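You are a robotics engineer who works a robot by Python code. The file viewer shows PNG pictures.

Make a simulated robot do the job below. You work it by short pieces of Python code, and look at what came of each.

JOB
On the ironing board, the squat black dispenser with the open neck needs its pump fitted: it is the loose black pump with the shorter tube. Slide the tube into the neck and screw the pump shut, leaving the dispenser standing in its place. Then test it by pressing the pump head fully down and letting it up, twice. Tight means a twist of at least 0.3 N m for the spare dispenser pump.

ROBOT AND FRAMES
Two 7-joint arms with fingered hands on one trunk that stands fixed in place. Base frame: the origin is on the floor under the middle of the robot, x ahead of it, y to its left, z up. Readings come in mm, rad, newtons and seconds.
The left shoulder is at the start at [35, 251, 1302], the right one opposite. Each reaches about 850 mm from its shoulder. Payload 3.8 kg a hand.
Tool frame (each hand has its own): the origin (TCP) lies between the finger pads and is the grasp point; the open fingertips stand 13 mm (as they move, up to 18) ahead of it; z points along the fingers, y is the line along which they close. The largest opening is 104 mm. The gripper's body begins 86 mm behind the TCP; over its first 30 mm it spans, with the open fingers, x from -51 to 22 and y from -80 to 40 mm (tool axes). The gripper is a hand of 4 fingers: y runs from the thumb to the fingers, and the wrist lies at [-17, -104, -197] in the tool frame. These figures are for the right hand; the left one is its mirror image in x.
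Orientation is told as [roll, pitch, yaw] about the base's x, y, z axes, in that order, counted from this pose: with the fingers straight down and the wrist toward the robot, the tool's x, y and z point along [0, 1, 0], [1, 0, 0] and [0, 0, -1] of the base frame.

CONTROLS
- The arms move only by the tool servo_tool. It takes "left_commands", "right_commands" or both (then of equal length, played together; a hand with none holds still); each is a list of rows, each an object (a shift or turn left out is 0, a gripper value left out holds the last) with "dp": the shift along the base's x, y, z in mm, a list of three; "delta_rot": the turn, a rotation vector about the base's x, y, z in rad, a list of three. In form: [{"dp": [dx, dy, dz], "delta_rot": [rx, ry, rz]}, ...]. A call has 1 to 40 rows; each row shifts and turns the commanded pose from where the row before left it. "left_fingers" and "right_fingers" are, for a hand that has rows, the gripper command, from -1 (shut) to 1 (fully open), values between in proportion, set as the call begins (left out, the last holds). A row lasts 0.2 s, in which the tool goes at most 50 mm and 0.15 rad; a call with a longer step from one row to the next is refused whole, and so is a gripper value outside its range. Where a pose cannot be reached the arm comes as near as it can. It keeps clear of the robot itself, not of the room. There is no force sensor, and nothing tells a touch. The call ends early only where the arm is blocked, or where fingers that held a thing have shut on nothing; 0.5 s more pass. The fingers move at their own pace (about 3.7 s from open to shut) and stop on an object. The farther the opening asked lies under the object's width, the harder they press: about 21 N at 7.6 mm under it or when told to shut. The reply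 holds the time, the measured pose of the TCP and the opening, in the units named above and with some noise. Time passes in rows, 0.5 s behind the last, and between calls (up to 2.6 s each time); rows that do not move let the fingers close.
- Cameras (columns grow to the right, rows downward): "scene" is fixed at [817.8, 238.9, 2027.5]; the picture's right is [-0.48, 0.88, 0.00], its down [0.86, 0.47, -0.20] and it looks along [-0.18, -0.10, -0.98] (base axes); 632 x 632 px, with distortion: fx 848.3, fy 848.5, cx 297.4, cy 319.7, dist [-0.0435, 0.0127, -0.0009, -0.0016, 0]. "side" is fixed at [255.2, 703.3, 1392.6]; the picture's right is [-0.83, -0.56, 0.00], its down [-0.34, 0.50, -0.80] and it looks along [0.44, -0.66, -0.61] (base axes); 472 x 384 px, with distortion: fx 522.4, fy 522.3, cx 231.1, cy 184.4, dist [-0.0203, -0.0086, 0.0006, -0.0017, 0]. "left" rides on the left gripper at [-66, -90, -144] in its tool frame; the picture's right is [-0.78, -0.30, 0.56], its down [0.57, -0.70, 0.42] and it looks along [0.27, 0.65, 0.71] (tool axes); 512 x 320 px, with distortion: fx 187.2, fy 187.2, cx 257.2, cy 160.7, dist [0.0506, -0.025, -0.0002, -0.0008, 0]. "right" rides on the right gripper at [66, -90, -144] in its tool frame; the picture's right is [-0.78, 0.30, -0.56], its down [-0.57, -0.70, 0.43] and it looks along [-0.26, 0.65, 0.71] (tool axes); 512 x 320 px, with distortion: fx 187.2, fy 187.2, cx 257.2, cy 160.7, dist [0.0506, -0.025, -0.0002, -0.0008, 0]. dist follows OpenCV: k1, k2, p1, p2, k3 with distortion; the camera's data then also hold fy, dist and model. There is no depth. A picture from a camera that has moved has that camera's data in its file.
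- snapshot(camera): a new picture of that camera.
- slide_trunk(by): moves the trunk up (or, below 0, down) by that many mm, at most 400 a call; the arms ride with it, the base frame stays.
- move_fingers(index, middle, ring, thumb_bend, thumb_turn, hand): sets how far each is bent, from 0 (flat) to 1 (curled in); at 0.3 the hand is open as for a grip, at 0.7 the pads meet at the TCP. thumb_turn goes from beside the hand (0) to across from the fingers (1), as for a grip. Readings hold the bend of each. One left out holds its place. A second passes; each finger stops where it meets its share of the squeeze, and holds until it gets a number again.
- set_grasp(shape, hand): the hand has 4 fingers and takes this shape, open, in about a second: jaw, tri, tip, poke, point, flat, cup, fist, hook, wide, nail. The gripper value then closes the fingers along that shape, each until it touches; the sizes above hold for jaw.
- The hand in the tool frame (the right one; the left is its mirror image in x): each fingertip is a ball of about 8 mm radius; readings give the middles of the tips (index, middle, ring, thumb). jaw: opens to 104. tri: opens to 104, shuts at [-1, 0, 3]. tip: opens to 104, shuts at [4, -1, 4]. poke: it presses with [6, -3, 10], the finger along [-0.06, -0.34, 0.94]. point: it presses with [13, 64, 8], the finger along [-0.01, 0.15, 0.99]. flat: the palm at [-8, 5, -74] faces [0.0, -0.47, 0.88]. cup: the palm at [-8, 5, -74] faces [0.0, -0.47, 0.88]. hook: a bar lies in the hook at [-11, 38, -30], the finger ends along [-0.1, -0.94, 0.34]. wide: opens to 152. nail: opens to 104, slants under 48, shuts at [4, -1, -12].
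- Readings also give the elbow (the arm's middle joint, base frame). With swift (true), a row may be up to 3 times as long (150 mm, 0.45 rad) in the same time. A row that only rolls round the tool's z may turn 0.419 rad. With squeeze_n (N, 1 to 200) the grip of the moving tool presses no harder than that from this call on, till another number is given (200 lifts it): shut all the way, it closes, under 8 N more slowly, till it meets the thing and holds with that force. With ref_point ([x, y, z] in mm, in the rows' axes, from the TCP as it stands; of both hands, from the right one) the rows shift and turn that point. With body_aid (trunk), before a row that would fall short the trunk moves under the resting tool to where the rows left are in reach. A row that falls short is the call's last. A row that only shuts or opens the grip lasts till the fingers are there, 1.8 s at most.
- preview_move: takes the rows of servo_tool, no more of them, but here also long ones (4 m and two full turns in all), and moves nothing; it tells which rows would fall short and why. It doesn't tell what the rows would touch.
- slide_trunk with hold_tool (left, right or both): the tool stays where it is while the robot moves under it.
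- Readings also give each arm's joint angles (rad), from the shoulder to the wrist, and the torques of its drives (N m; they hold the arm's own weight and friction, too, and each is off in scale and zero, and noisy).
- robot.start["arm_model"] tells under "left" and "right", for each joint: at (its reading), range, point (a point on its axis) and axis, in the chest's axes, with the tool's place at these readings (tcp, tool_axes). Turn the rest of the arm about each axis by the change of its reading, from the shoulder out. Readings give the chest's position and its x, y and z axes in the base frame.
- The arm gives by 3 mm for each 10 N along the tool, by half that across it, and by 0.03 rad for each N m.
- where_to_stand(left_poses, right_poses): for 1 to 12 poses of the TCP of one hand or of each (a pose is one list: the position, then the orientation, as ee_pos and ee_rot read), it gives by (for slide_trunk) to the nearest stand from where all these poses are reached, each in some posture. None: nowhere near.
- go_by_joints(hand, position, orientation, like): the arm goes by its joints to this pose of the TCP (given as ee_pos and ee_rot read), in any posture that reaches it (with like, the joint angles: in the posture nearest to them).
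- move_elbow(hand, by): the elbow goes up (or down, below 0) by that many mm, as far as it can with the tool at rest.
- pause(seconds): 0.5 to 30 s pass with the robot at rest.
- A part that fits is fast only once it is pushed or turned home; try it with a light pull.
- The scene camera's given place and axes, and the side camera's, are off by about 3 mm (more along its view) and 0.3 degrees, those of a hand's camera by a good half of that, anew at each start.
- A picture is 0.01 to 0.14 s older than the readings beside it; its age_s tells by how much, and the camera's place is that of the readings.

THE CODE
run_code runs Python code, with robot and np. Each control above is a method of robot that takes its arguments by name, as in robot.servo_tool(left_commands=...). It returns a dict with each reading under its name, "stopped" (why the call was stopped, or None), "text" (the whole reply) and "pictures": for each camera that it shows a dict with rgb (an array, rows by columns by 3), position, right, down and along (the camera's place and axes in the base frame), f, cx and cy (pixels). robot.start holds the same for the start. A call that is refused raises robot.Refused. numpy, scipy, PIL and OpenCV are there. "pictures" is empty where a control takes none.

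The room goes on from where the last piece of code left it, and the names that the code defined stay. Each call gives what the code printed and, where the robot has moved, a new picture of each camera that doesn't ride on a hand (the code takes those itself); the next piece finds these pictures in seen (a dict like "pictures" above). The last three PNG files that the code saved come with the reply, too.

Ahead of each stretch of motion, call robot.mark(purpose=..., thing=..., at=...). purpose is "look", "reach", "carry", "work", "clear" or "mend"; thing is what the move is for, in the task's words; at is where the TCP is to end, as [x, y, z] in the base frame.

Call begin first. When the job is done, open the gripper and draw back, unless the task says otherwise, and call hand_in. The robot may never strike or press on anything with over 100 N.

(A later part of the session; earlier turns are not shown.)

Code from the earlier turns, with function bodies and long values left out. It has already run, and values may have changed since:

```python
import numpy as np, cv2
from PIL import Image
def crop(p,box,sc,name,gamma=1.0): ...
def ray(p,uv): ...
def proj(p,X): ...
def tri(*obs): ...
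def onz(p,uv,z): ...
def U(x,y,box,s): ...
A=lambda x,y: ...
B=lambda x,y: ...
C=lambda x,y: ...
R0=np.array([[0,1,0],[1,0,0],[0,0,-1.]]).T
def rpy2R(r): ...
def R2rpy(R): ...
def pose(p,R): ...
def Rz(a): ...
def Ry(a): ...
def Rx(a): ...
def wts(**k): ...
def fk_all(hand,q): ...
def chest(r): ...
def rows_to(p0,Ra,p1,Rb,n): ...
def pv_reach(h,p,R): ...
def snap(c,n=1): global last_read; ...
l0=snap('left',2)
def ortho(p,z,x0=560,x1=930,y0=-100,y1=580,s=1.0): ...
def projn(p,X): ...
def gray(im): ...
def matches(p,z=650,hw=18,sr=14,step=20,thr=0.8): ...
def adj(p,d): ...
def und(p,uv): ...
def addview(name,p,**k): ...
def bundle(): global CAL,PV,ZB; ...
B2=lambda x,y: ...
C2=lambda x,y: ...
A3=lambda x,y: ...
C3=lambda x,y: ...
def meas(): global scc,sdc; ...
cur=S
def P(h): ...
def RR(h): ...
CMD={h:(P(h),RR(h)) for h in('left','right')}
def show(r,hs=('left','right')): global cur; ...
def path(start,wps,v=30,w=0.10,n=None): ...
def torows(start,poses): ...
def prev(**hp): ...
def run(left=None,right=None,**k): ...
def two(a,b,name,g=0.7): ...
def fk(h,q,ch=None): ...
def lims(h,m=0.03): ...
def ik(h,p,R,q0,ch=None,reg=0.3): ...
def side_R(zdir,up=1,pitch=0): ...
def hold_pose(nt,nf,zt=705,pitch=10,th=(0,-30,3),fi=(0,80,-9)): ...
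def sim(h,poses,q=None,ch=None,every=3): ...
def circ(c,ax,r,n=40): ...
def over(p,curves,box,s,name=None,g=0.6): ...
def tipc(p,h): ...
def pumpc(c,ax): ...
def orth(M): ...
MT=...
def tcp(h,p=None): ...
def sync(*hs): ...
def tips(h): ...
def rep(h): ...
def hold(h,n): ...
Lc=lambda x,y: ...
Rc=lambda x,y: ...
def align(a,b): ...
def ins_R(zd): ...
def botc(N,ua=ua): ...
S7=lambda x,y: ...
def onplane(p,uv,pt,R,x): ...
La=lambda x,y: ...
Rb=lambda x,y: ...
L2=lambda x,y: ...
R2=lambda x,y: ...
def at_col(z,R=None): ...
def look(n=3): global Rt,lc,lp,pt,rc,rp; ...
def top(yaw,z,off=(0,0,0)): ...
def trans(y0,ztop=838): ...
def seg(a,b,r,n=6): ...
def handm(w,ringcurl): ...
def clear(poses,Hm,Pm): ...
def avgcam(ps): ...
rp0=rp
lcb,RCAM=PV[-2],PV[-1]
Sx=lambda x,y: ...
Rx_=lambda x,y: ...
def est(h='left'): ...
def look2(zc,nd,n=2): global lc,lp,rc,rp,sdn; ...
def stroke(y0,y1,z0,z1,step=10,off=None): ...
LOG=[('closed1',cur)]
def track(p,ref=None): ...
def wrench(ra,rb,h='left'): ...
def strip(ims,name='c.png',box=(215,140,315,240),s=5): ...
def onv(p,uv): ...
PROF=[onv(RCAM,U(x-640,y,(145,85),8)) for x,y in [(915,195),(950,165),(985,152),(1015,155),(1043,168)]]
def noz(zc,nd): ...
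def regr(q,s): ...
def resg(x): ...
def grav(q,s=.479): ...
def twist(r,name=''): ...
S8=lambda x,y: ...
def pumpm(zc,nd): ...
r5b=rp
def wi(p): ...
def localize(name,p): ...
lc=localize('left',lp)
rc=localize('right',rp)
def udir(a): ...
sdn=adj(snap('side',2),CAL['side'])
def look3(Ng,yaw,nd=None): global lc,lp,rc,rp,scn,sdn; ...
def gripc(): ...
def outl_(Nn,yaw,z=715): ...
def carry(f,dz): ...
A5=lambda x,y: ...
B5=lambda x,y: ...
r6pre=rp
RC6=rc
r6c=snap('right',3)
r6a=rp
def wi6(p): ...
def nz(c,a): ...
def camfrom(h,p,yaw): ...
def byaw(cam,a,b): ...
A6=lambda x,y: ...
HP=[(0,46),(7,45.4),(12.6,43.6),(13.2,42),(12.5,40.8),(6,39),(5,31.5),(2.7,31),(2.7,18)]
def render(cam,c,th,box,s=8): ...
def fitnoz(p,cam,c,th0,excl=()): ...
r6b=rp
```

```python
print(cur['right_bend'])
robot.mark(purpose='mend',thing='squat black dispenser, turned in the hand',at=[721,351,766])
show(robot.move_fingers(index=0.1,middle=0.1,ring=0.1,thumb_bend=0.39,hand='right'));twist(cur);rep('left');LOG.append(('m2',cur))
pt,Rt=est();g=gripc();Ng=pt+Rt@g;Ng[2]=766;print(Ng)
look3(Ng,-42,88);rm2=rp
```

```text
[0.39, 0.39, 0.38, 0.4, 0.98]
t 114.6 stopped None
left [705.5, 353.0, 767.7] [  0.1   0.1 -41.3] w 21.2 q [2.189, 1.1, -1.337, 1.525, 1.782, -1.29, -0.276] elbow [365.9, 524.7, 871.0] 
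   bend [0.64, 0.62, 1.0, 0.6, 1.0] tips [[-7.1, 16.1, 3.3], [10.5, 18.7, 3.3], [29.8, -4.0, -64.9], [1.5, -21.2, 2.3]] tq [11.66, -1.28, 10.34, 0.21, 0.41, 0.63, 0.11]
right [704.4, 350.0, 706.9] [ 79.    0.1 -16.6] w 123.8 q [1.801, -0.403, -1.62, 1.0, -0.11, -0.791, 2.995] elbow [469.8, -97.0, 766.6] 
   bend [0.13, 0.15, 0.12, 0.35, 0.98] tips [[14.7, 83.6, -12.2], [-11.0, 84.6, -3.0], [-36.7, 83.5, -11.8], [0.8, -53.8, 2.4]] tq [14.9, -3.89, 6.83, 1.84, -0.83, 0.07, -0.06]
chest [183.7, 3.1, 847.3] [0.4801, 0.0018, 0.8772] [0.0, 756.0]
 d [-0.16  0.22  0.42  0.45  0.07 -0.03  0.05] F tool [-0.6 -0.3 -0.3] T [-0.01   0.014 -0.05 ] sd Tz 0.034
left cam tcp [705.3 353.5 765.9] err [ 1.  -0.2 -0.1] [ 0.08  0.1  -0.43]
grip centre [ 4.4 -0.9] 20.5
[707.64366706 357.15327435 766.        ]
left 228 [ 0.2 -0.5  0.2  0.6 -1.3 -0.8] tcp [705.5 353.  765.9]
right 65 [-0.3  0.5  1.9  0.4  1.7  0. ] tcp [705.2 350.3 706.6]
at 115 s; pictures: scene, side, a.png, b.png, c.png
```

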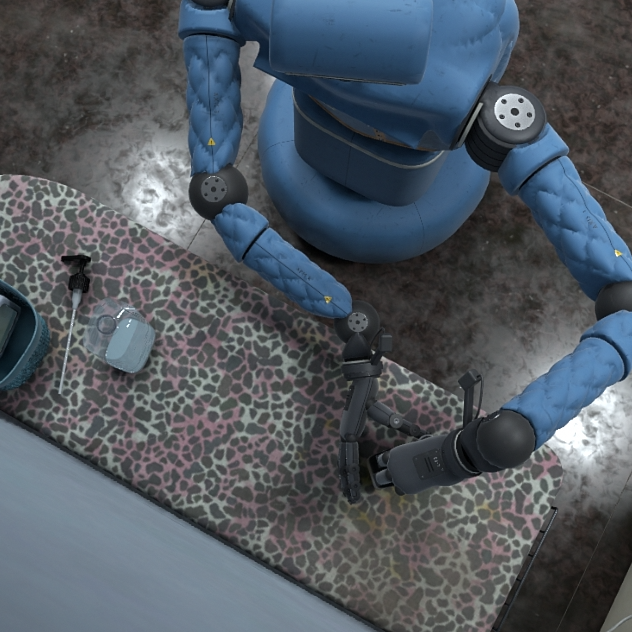

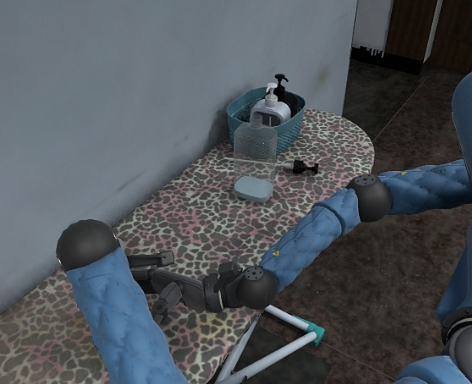

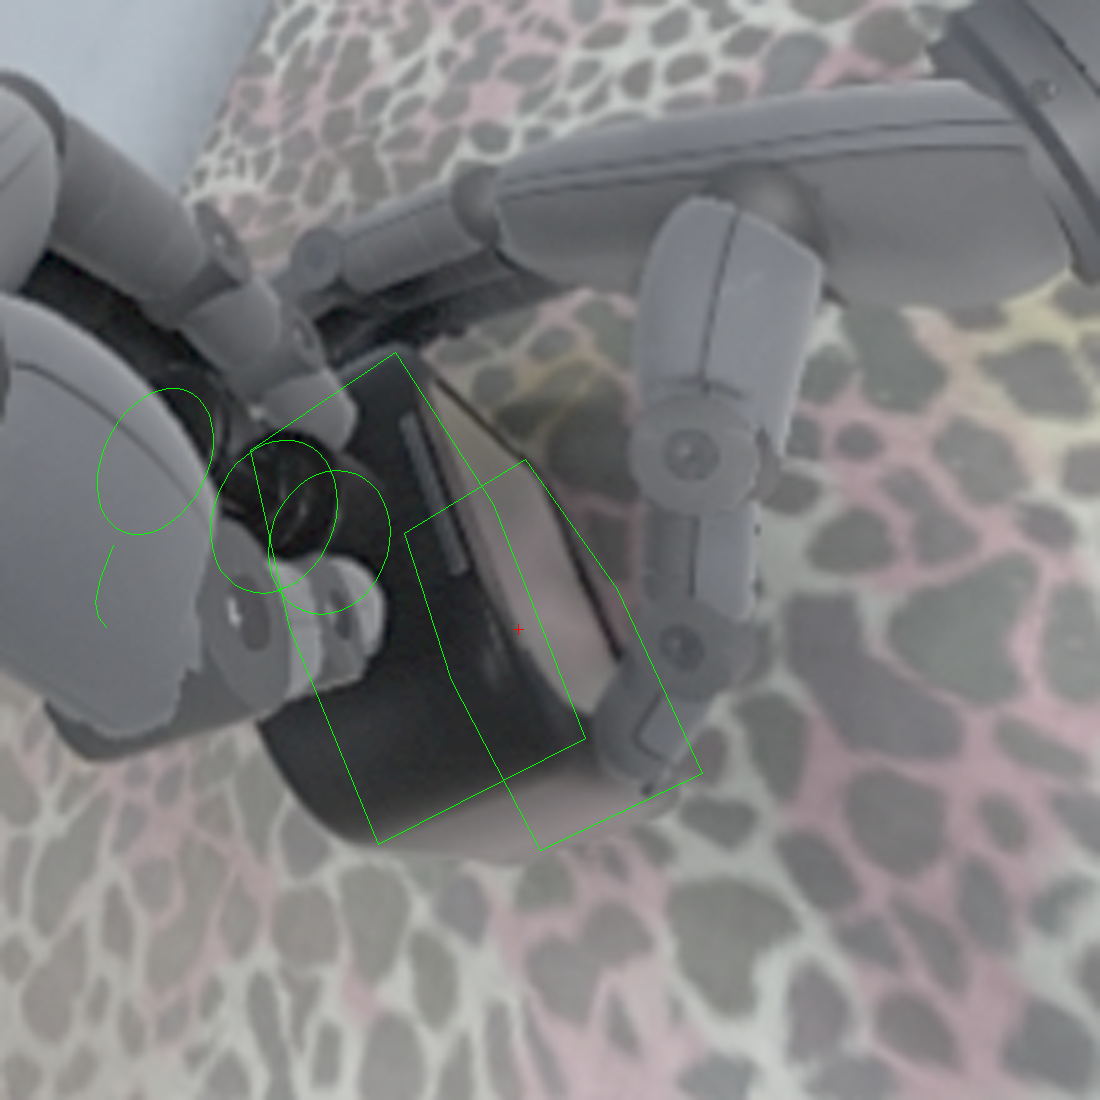

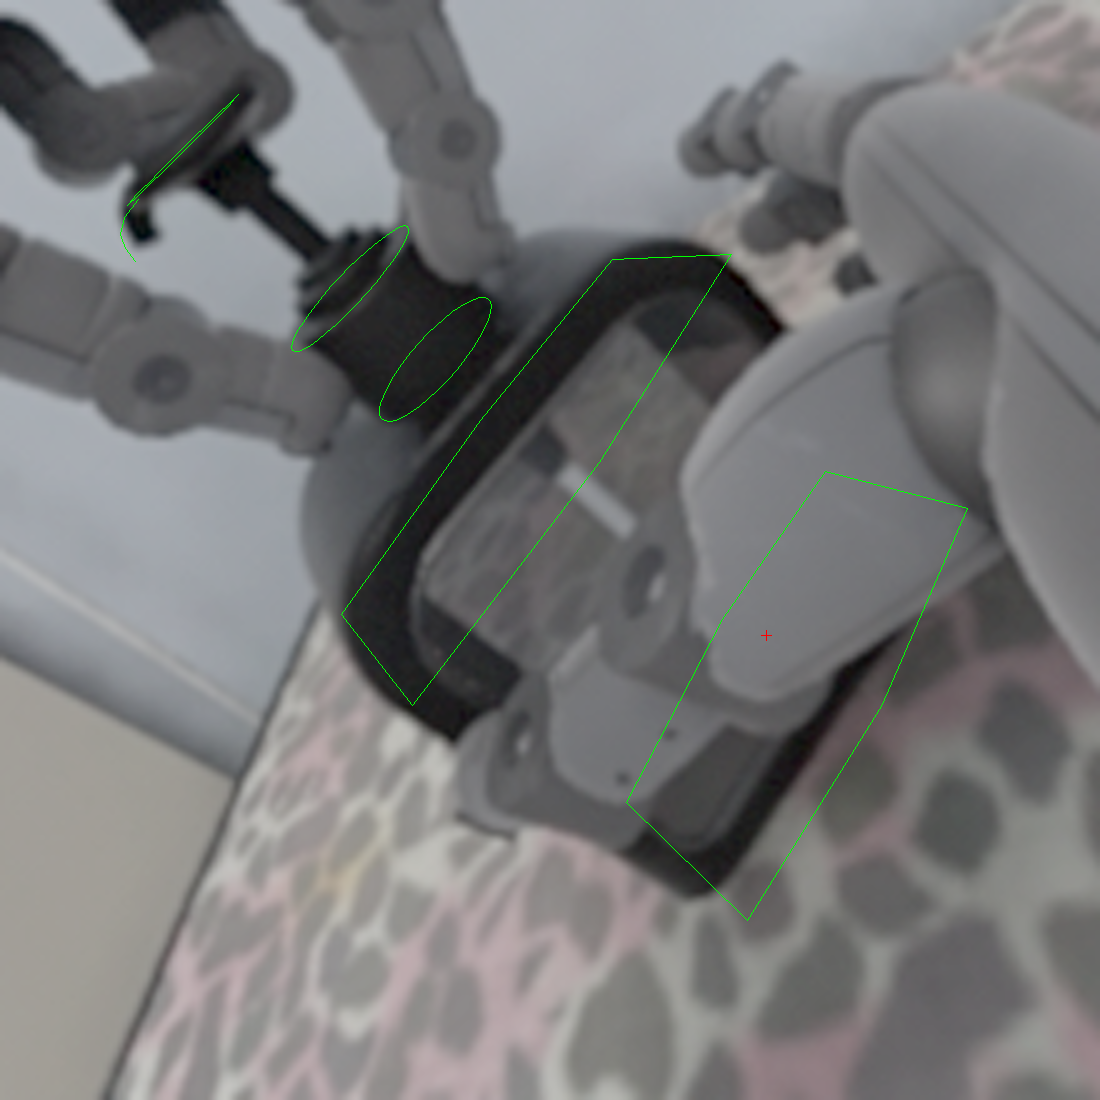

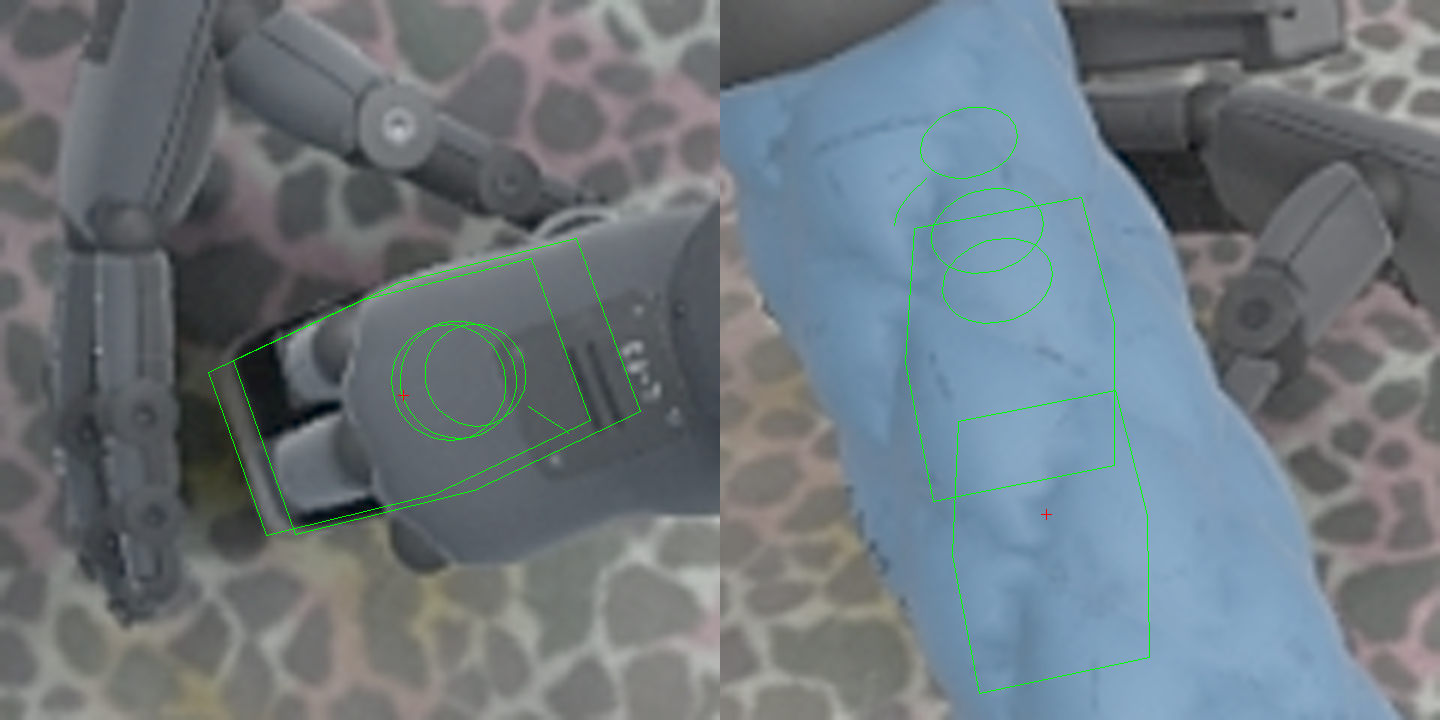

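```python
by=byaw(lc,A5(408,415),A5(461,575));print(by);fitnoz(rm2,rc,[708,356.3,760],80)
Ng=np.r_[(Ng[:2]+by[1])/2,766];rot=-26-(by[0]-42)/2;print(Ng,rot)
NT=np.array([721.,351.,766.])
p0,Rs=CMD['left'];c0=p0+Rs@g
def carry(f,dz):
    R=Rz(rot*f)@Rs;c=c0+np.r_[(NT-Ng)[:2]*f,dz];return (c-R@g,R)
pl=[carry(f,dz) for f,dz in [(0,1.5),(.06,3),(.25,3),(.5,3),(.75,3),(.94,2.5),(1,1.0),(1,-0.5)]]
run(left=pl);rep('left');twist(cur);LOG.append(('m3',cur))
pt,Rt=est();Ng=pt+Rt@gripc();Ng[2]=766;print(Ng)
look3(Ng,-26,100);rm3=rp
fitnoz(rm3,rc,np.r_[Ng[:2],760],98);
```

```text
(np.float64(-48.5), array([708.7, 356. ]), np.float64(34.9))
lat,z [-0.06  0.43] nozzle 79.4
[708.17183353 356.57663717 766.        ] 19.25
t 117.0 stopped None
left [718.8, 347.9, 767.1] [ -0.2   0.  -21.9] w 21.2 q [2.232, 1.093, -1.405, 1.625, 1.559, -1.239, 0.173] elbow [364.1, 521.2, 873.4] 
   bend [0.64, 0.63, 1.0, 0.6, 1.0] tips [[-7.1, 16.1, 3.3], [11.0, 18.1, 2.2], [29.8, -4.0, -64.9], [-1.4, -20.4, 2.5]] tq [11.62, -1.29, 10.38, 0.09, -0.15, 0.68, 0.06]
chest [182.4, 2.1, 848.5] [0.4787, 0.0019, 0.878] [0.0, 756.0]
  * left joints allow a turn about the tool's z of [1.571, -2.793]
left err [0.3 0.3 1.6] [-0.21  0.09 -0.19]
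left cam tcp [719.  346.4 764.6] err [ 0.5 -1.2 -0.9] [-0.27  0.14 -0.27]
 d [-0.24  0.55  0.26  0.54 -0.09 -0.03  0.  ] F tool [ 0.1 -0.4 -0.1] T [-0.046  0.022 -0.027] sd Tz 0.034
grip centre [ 3.9 -0.9] 20.2
[719.58193115 351.10489787 766.        ]
left 174 [-0.2 -0.  -0.4  0.3 -2.2 -0.3] tcp [719.1 346.7 765.3]
right 68 [-0.3  0.5  2.1  0.4  1.9  0.1] tcp [705.1 350.5 706.3]
lat,z [ 1.44 -0.9 ] nozzle 116.3
at 117 s; pictures: scene, side, a.png, b.png, c.png
```

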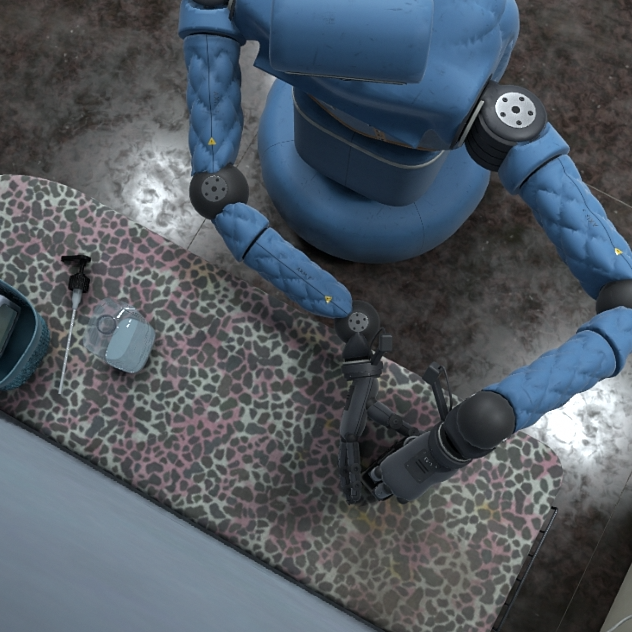

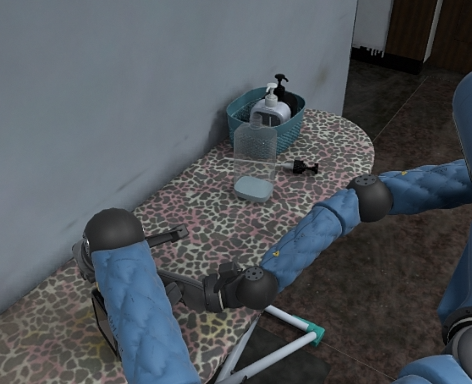

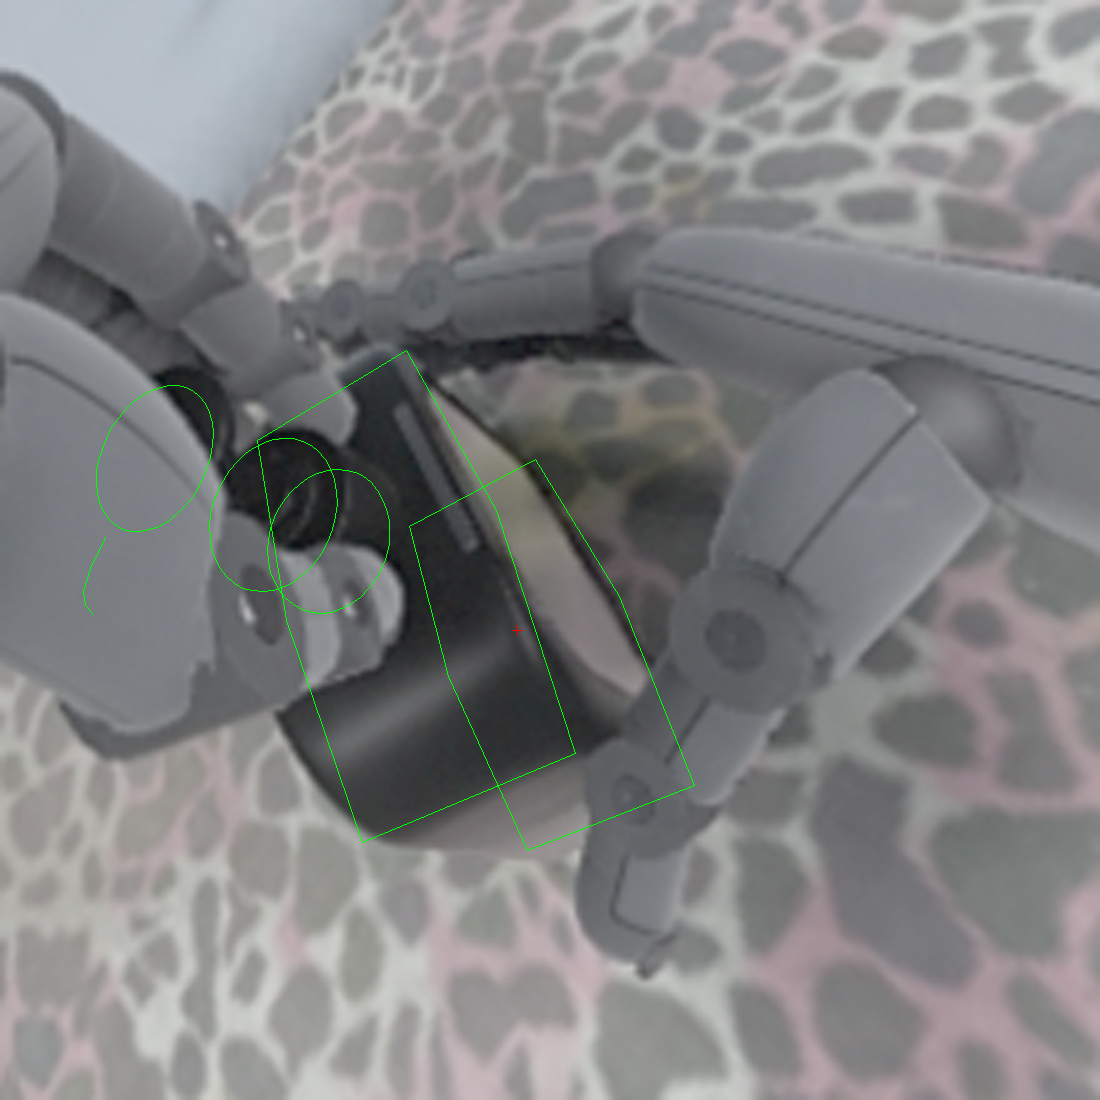

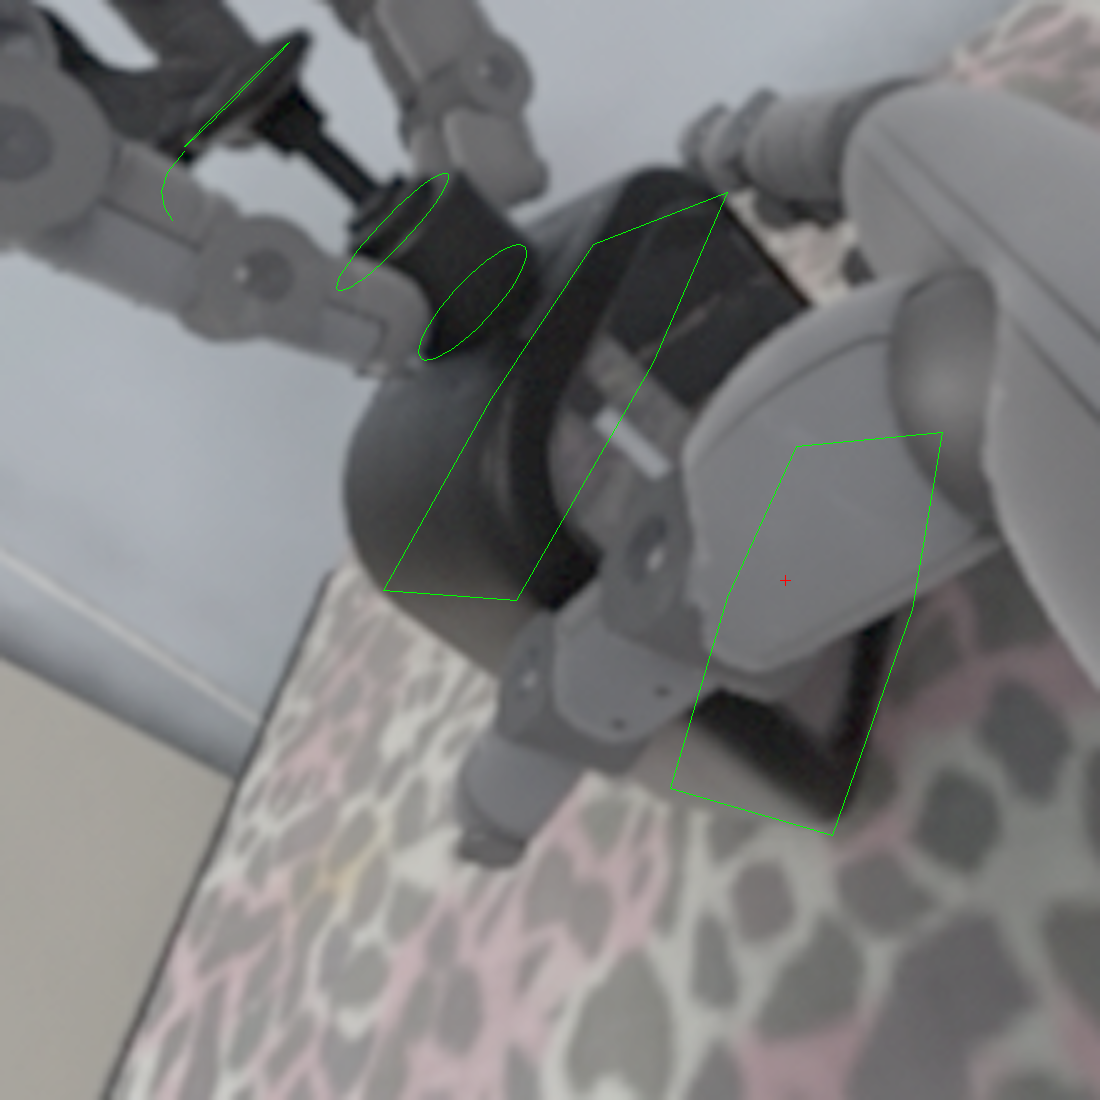

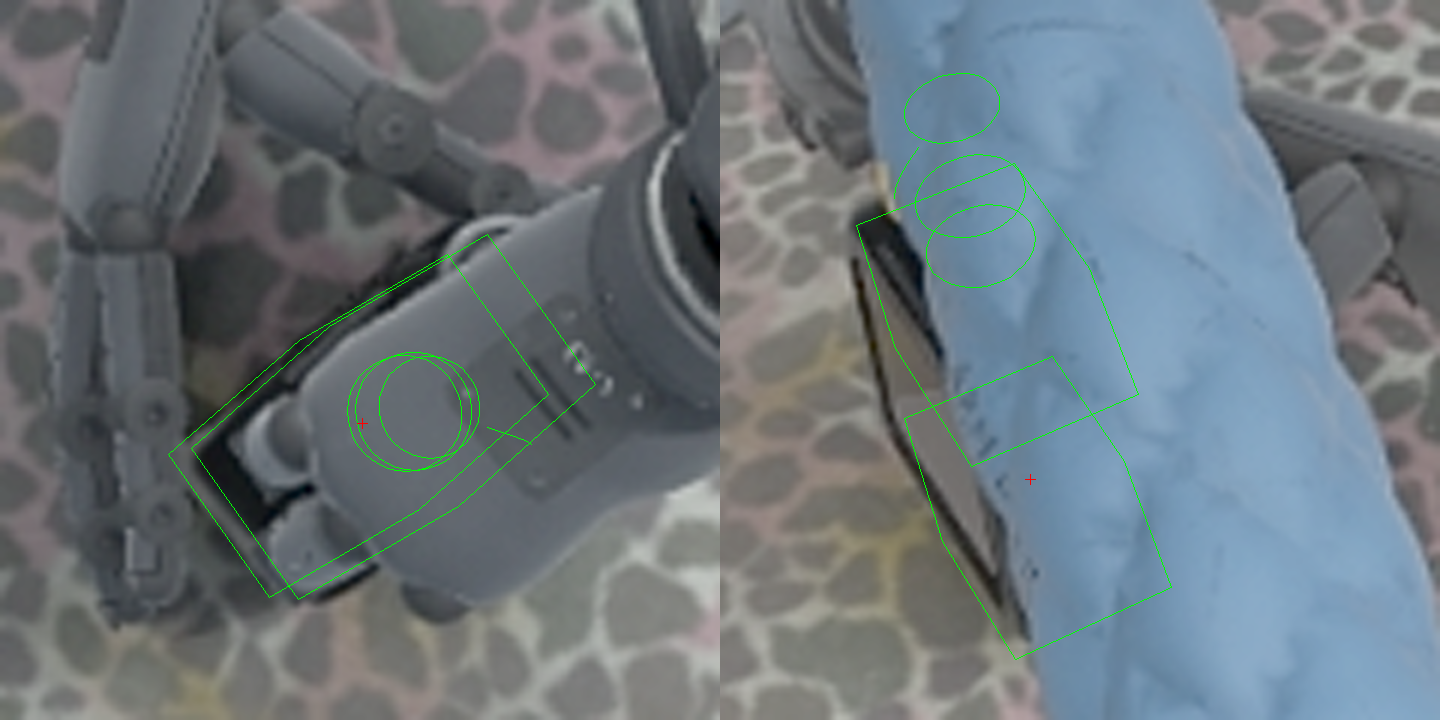

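```python
by=byaw(lc,A5(400,407),A5(471,550));print(by)
N=np.array([719.5,350.8,766.]);OFF=np.array([-1.0,0.6,0])
pl=hold('left',3)+path(CMD['left'],[top(-16,766,OFF)],w=.08)
run(left=pl,left_fingers=-0.1);rep('left');twist(cur)
show(robot.move_fingers(thumb_bend=0.44,hand='right'),['right']);twist(cur)
look3(np.array([721,350,766]),-22,106)
```

```text
(np.float64(-21.5), array([720.1, 349.4]), np.float64(34.2))
t 120.0 stopped None
left [721.0, 351.8, 767.5] [  0.1   0.3 -16.3] w 46.3 q [2.243, 1.093, -1.412, 1.644, 1.494, -1.26, 0.29] elbow [365.6, 525.7, 874.2] 
   bend [0.52, 0.52, 0.95, 0.52, 1.0] tips [[-10.4, 31.0, 4.4], [10.3, 30.9, 3.8], [29.4, -7.2, -54.5], [-0.3, -32.1, 3.2]] tq [11.88, -2.27, 10.44, -0.22, -0.11, 0.57, 0.01]
chest [182.4, 2.0, 848.6] [0.4786, 0.0018, 0.878] [0.0, 756.0]
  * left joints allow a turn about the tool's z of [1.571, -2.618]
left err [ 1.8 -0.1  1.5] [ 0.19  0.24 -0.27]
left cam tcp [721.4 351.8 765.9] err [ 2.2 -0.1 -0.1] [ 0.15  0.23 -0.39]
 d [ 0.05 -0.33  0.33  0.27  0.06 -0.12 -0.05] F tool [-0.2 -0.7 -0.4] T [0.021 0.017 0.052] sd Tz 0.034
t 121.3 stopped None
right [704.5, 350.1, 706.8] [ 79.    0.2 -16.8] w 129.4 q [1.798, -0.405, -1.621, 0.995, -0.112, -0.787, 2.998] elbow [469.3, -100.1, 768.0] 
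   bend [0.08, 0.1, 0.1, 0.32, 0.98] tips [[15.1, 85.4, -13.0], [-10.9, 92.0, -7.0], [-37.1, 86.4, -13.8], [0.2, -58.4, 2.5]] tq [14.81, -3.97, 6.8, 2.18, -0.83, 0.06, -0.07]
chest [182.3, 2.0, 848.6] [0.4786, 0.0018, 0.878] [0.0, 756.0]
 d [ 0.26  0.2   0.54  0.52 -0.01 -0.1  -0.03] F tool [-0.1 -1.1 -1. ] T [-0.019  0.024  0.016] sd Tz 0.034
left 159 [ 0.8  0.4 -0.9  0.  -1.1 -0.9] tcp [720.2 351.5 766.1]
right 68 [-0.3  0.5  2.   0.4  1.7  0.1] tcp [705.2 350.4 706.6]
at 121 s; pictures: scene, side, a.png, b.png, c.png
```

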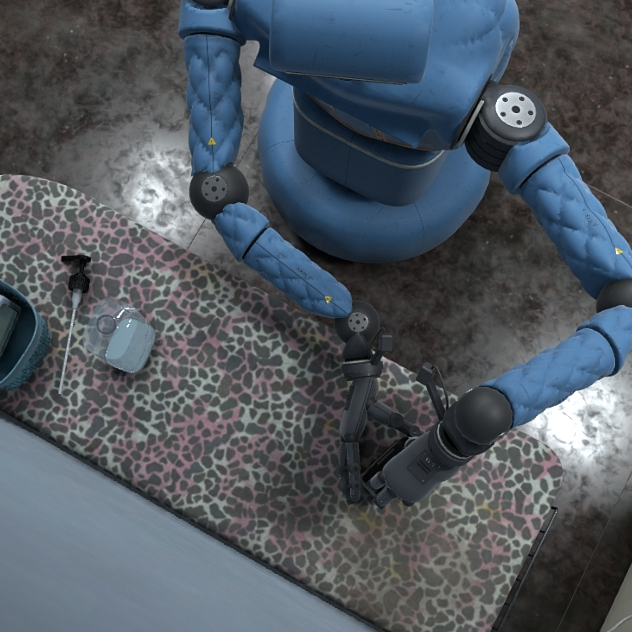

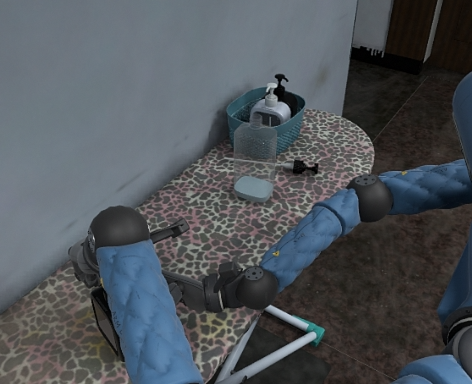

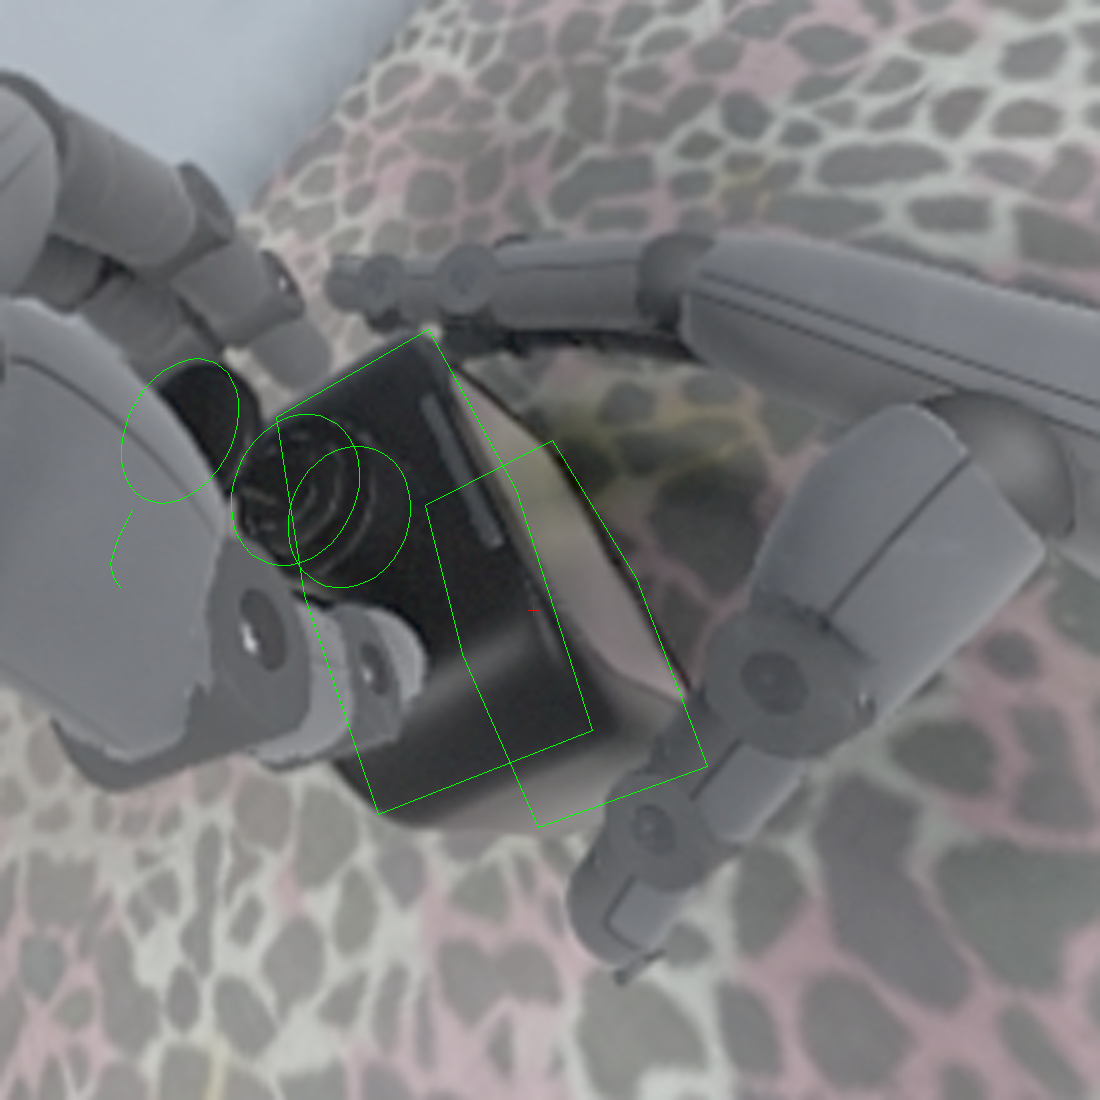

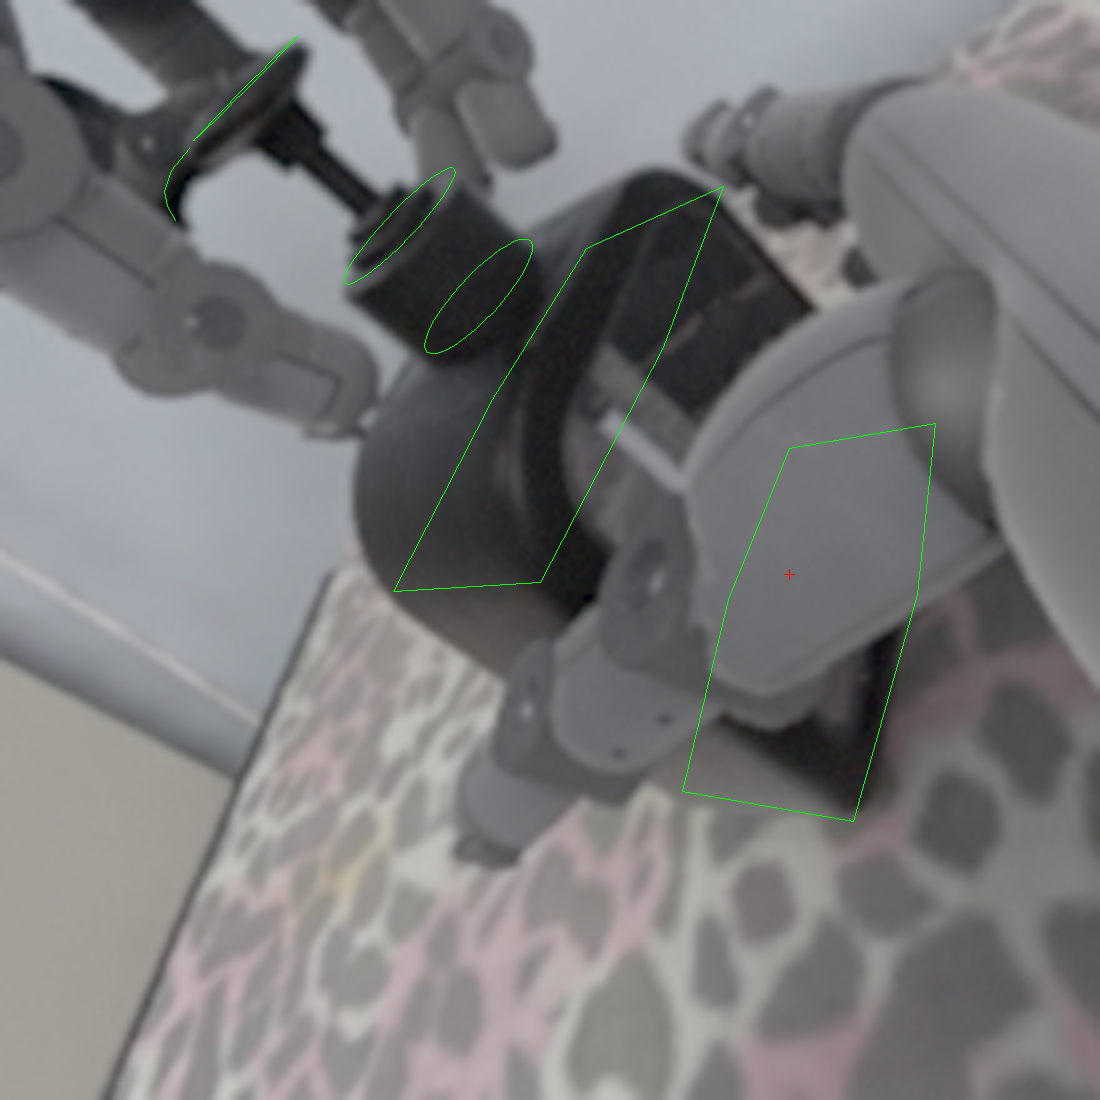

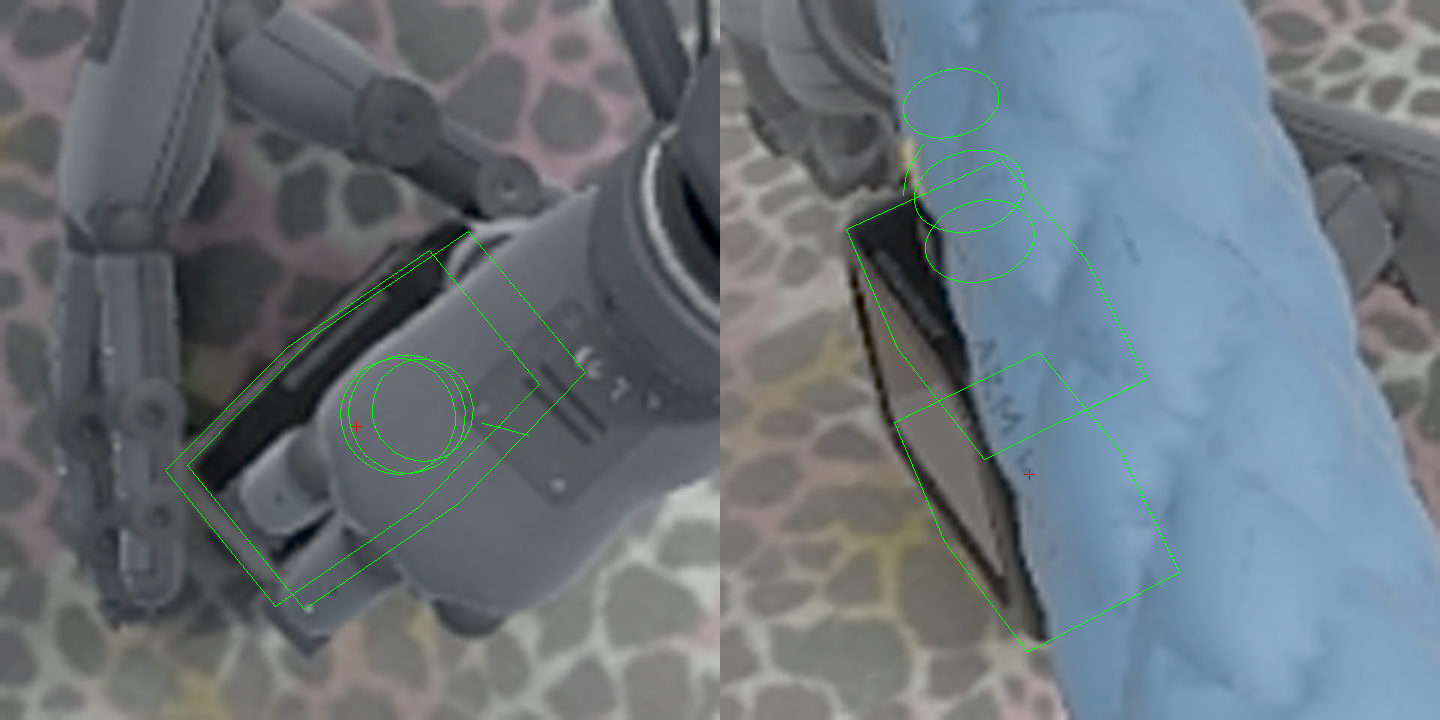

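```python
rm4=rp;rcm4=rc;print(byaw(lc,A5(427,398),A5(496,544)));fitnoz(rm4,rc,[720.5,349.8,760],105)
show(robot.move_fingers(index=0.25,middle=0.25,ring=0.25,thumb_bend=0.65,hand='right'),['right']);twist(cur);print(cur['text'][-400:])
look3(np.array([720,350,766]),-21,106)
```

```text
(np.float64(-18.2), array([719.2, 349.5]), np.float64(33.9))
lat,z [-0.45 -1.52] nozzle 104.5
t 122.8 stopped None
right [704.5, 350.0, 706.6] [ 79.    0.2 -16.8] w 95.6 q [1.798, -0.403, -1.621, 0.995, -0.113, -0.789, 2.998] elbow [469.3, -100.1, 768.0] 
   bend [0.17, 0.21, 0.23, 0.35, 0.97] tips [[14.5, 77.2, -6.7], [-11.5, 75.2, 0.8], [-35.9, 70.1, -3.4], [4.0, -32.5, 6.2]] tq [15.19, -4.27, 7.11, 2.06, -0.91, 0.14, -0.06]
chest [182.4, 2.1, 848.5] [0.4787, 0.0018, 0.878] [0.0, 756.0]
 d [-0.01  0.05  0.35  0.67  0.03 -0.07  0.04] F tool [-0.5 -0.8 -0.4] T [-0.026  0.027 -0.056] sd Tz 0.034
-11.5, 75.2, 0.8], [-35.9, 70.1, -3.4], [4.0, -32.5, 6.2]]
right_joint angles: [1.798, -0.403, -1.621, 0.995, -0.113, -0.789, 2.998]
right_joint torques: [15.19, -4.27, 7.11, 2.06, -0.91, 0.14, -0.06]
right_elbow: [469.3, -100.1, 768.0]
trunk travel left (down, up): [0.0, 756.0]
chest position: [182.4, 2.1, 848.5]
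chest axes: [[0.878, -0.001, -0.4787], [0.0, 1.0, -0.0021], [0.4787, 0.0018, 0.878]]
left 162 [ 0.8  0.4 -1.   0.1 -1.2 -0.8] tcp [720.3 351.7 766.2]
right 81 [-0.3  0.5  2.   0.4  1.7  0.1] tcp [705.2 350.3 706.4]
at 123 s; pictures: scene, side, a.png, b.png, c.png
```

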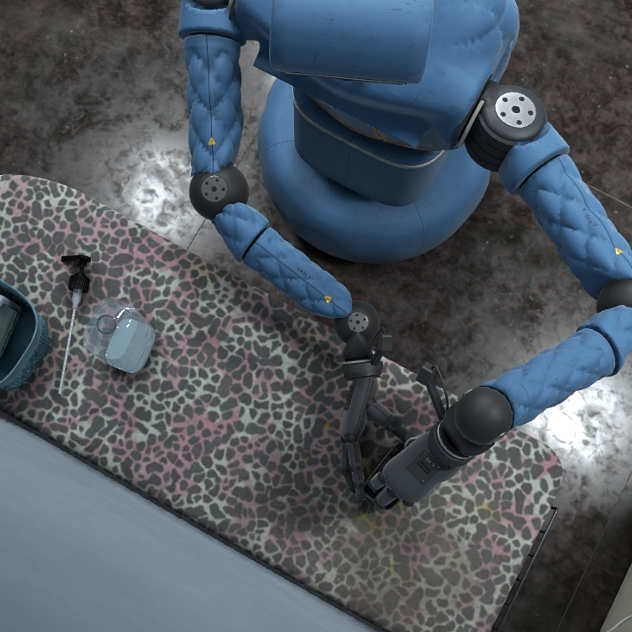

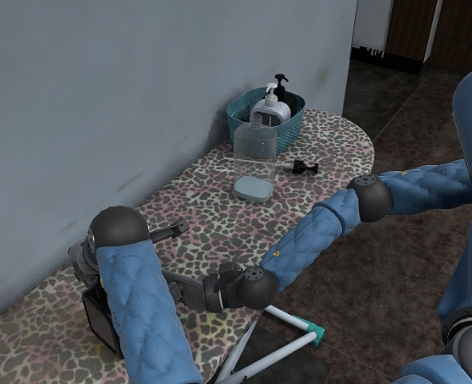

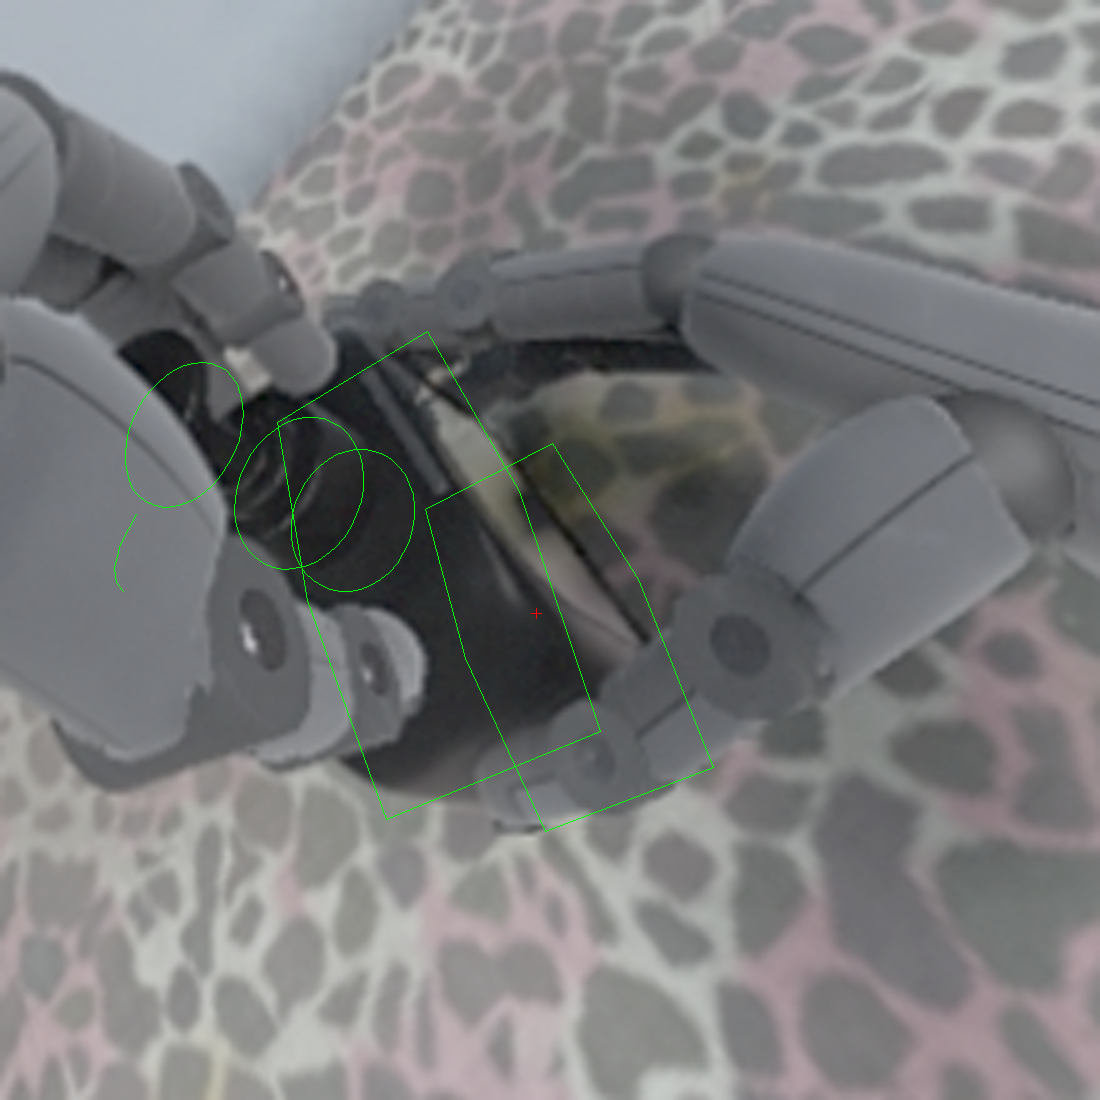

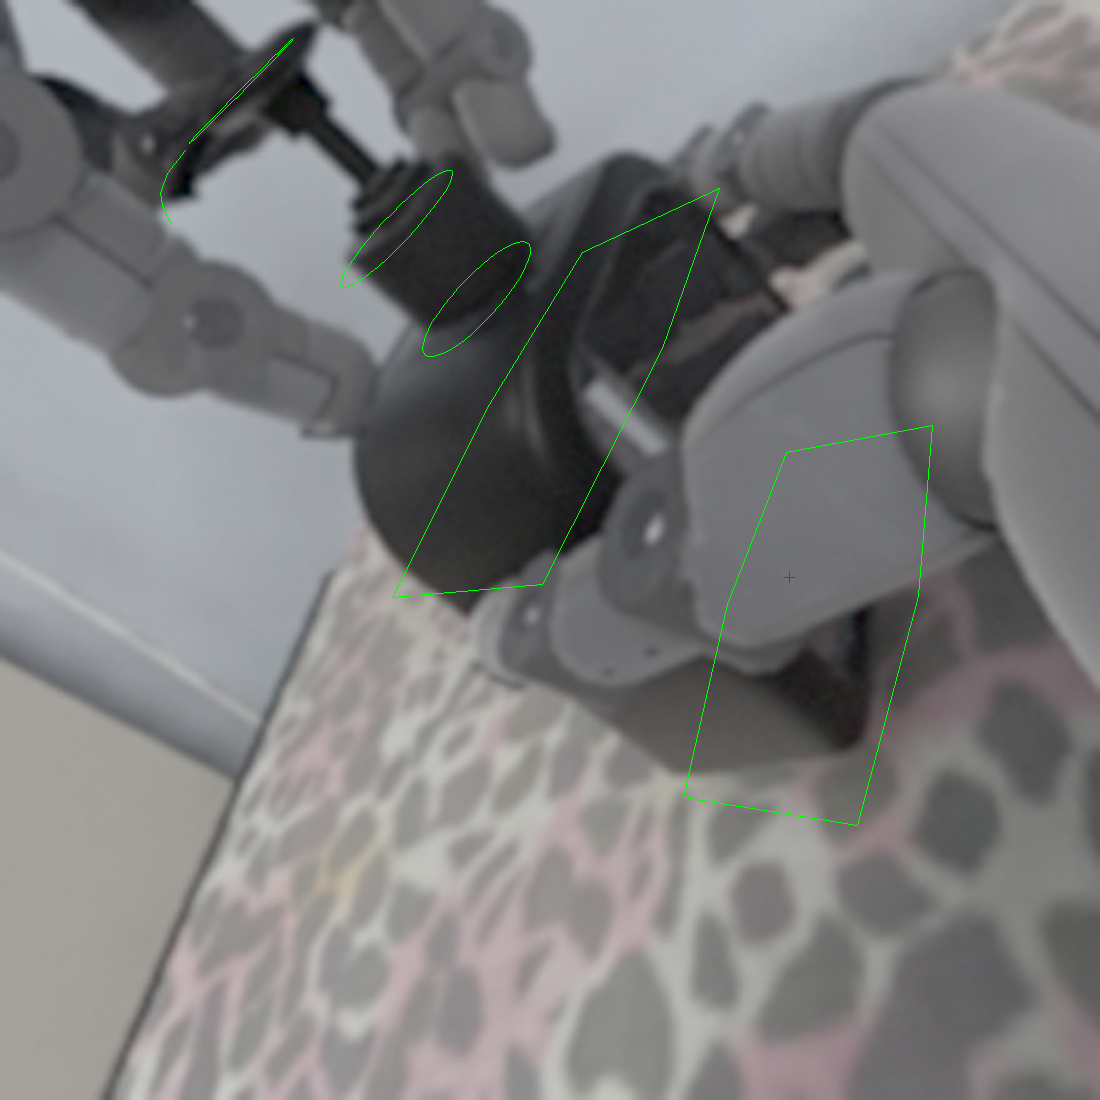

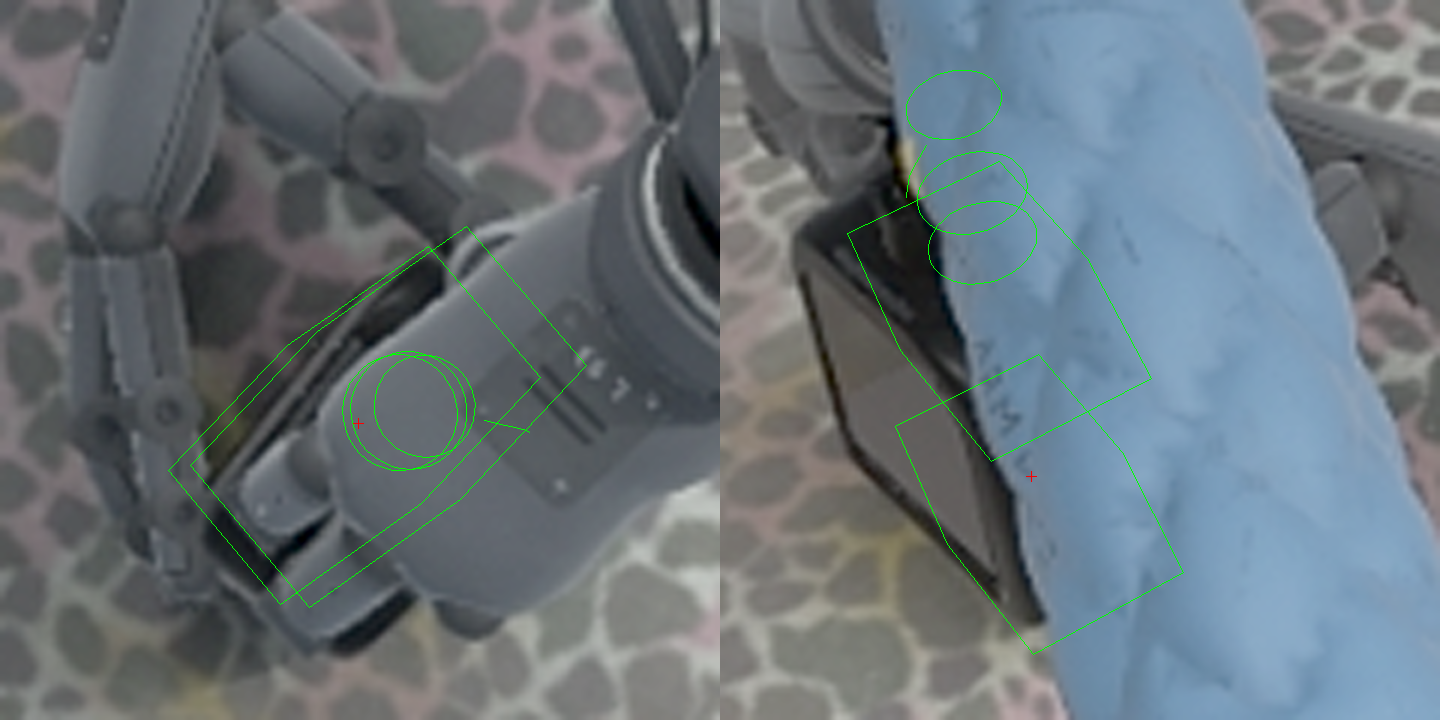

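```python
by=byaw(lc,A5(368,367),A5(443,490));print(by)
N3=np.r_[by[1],766]
cv_=botc(N3,udir(by[0]))[2:]+pumpc(N3-[0,0,6.5],np.array([0,0,1.]))+tipc(lc,'right')
Image.fromarray(np.hstack([over(lc,cv_,(215,150,335,290),6,g=.4),over(sdn,cv_,(75,265,145,370),8,g=.45)])).save('a.png')
over(rc,cv_,(150,90,330,280),6,'b.png',.45)
```

```text
(np.float64(-11.4), array([732.6, 352.5]), np.float64(34.4))
at 123 s; pictures: a.png, b.png
```

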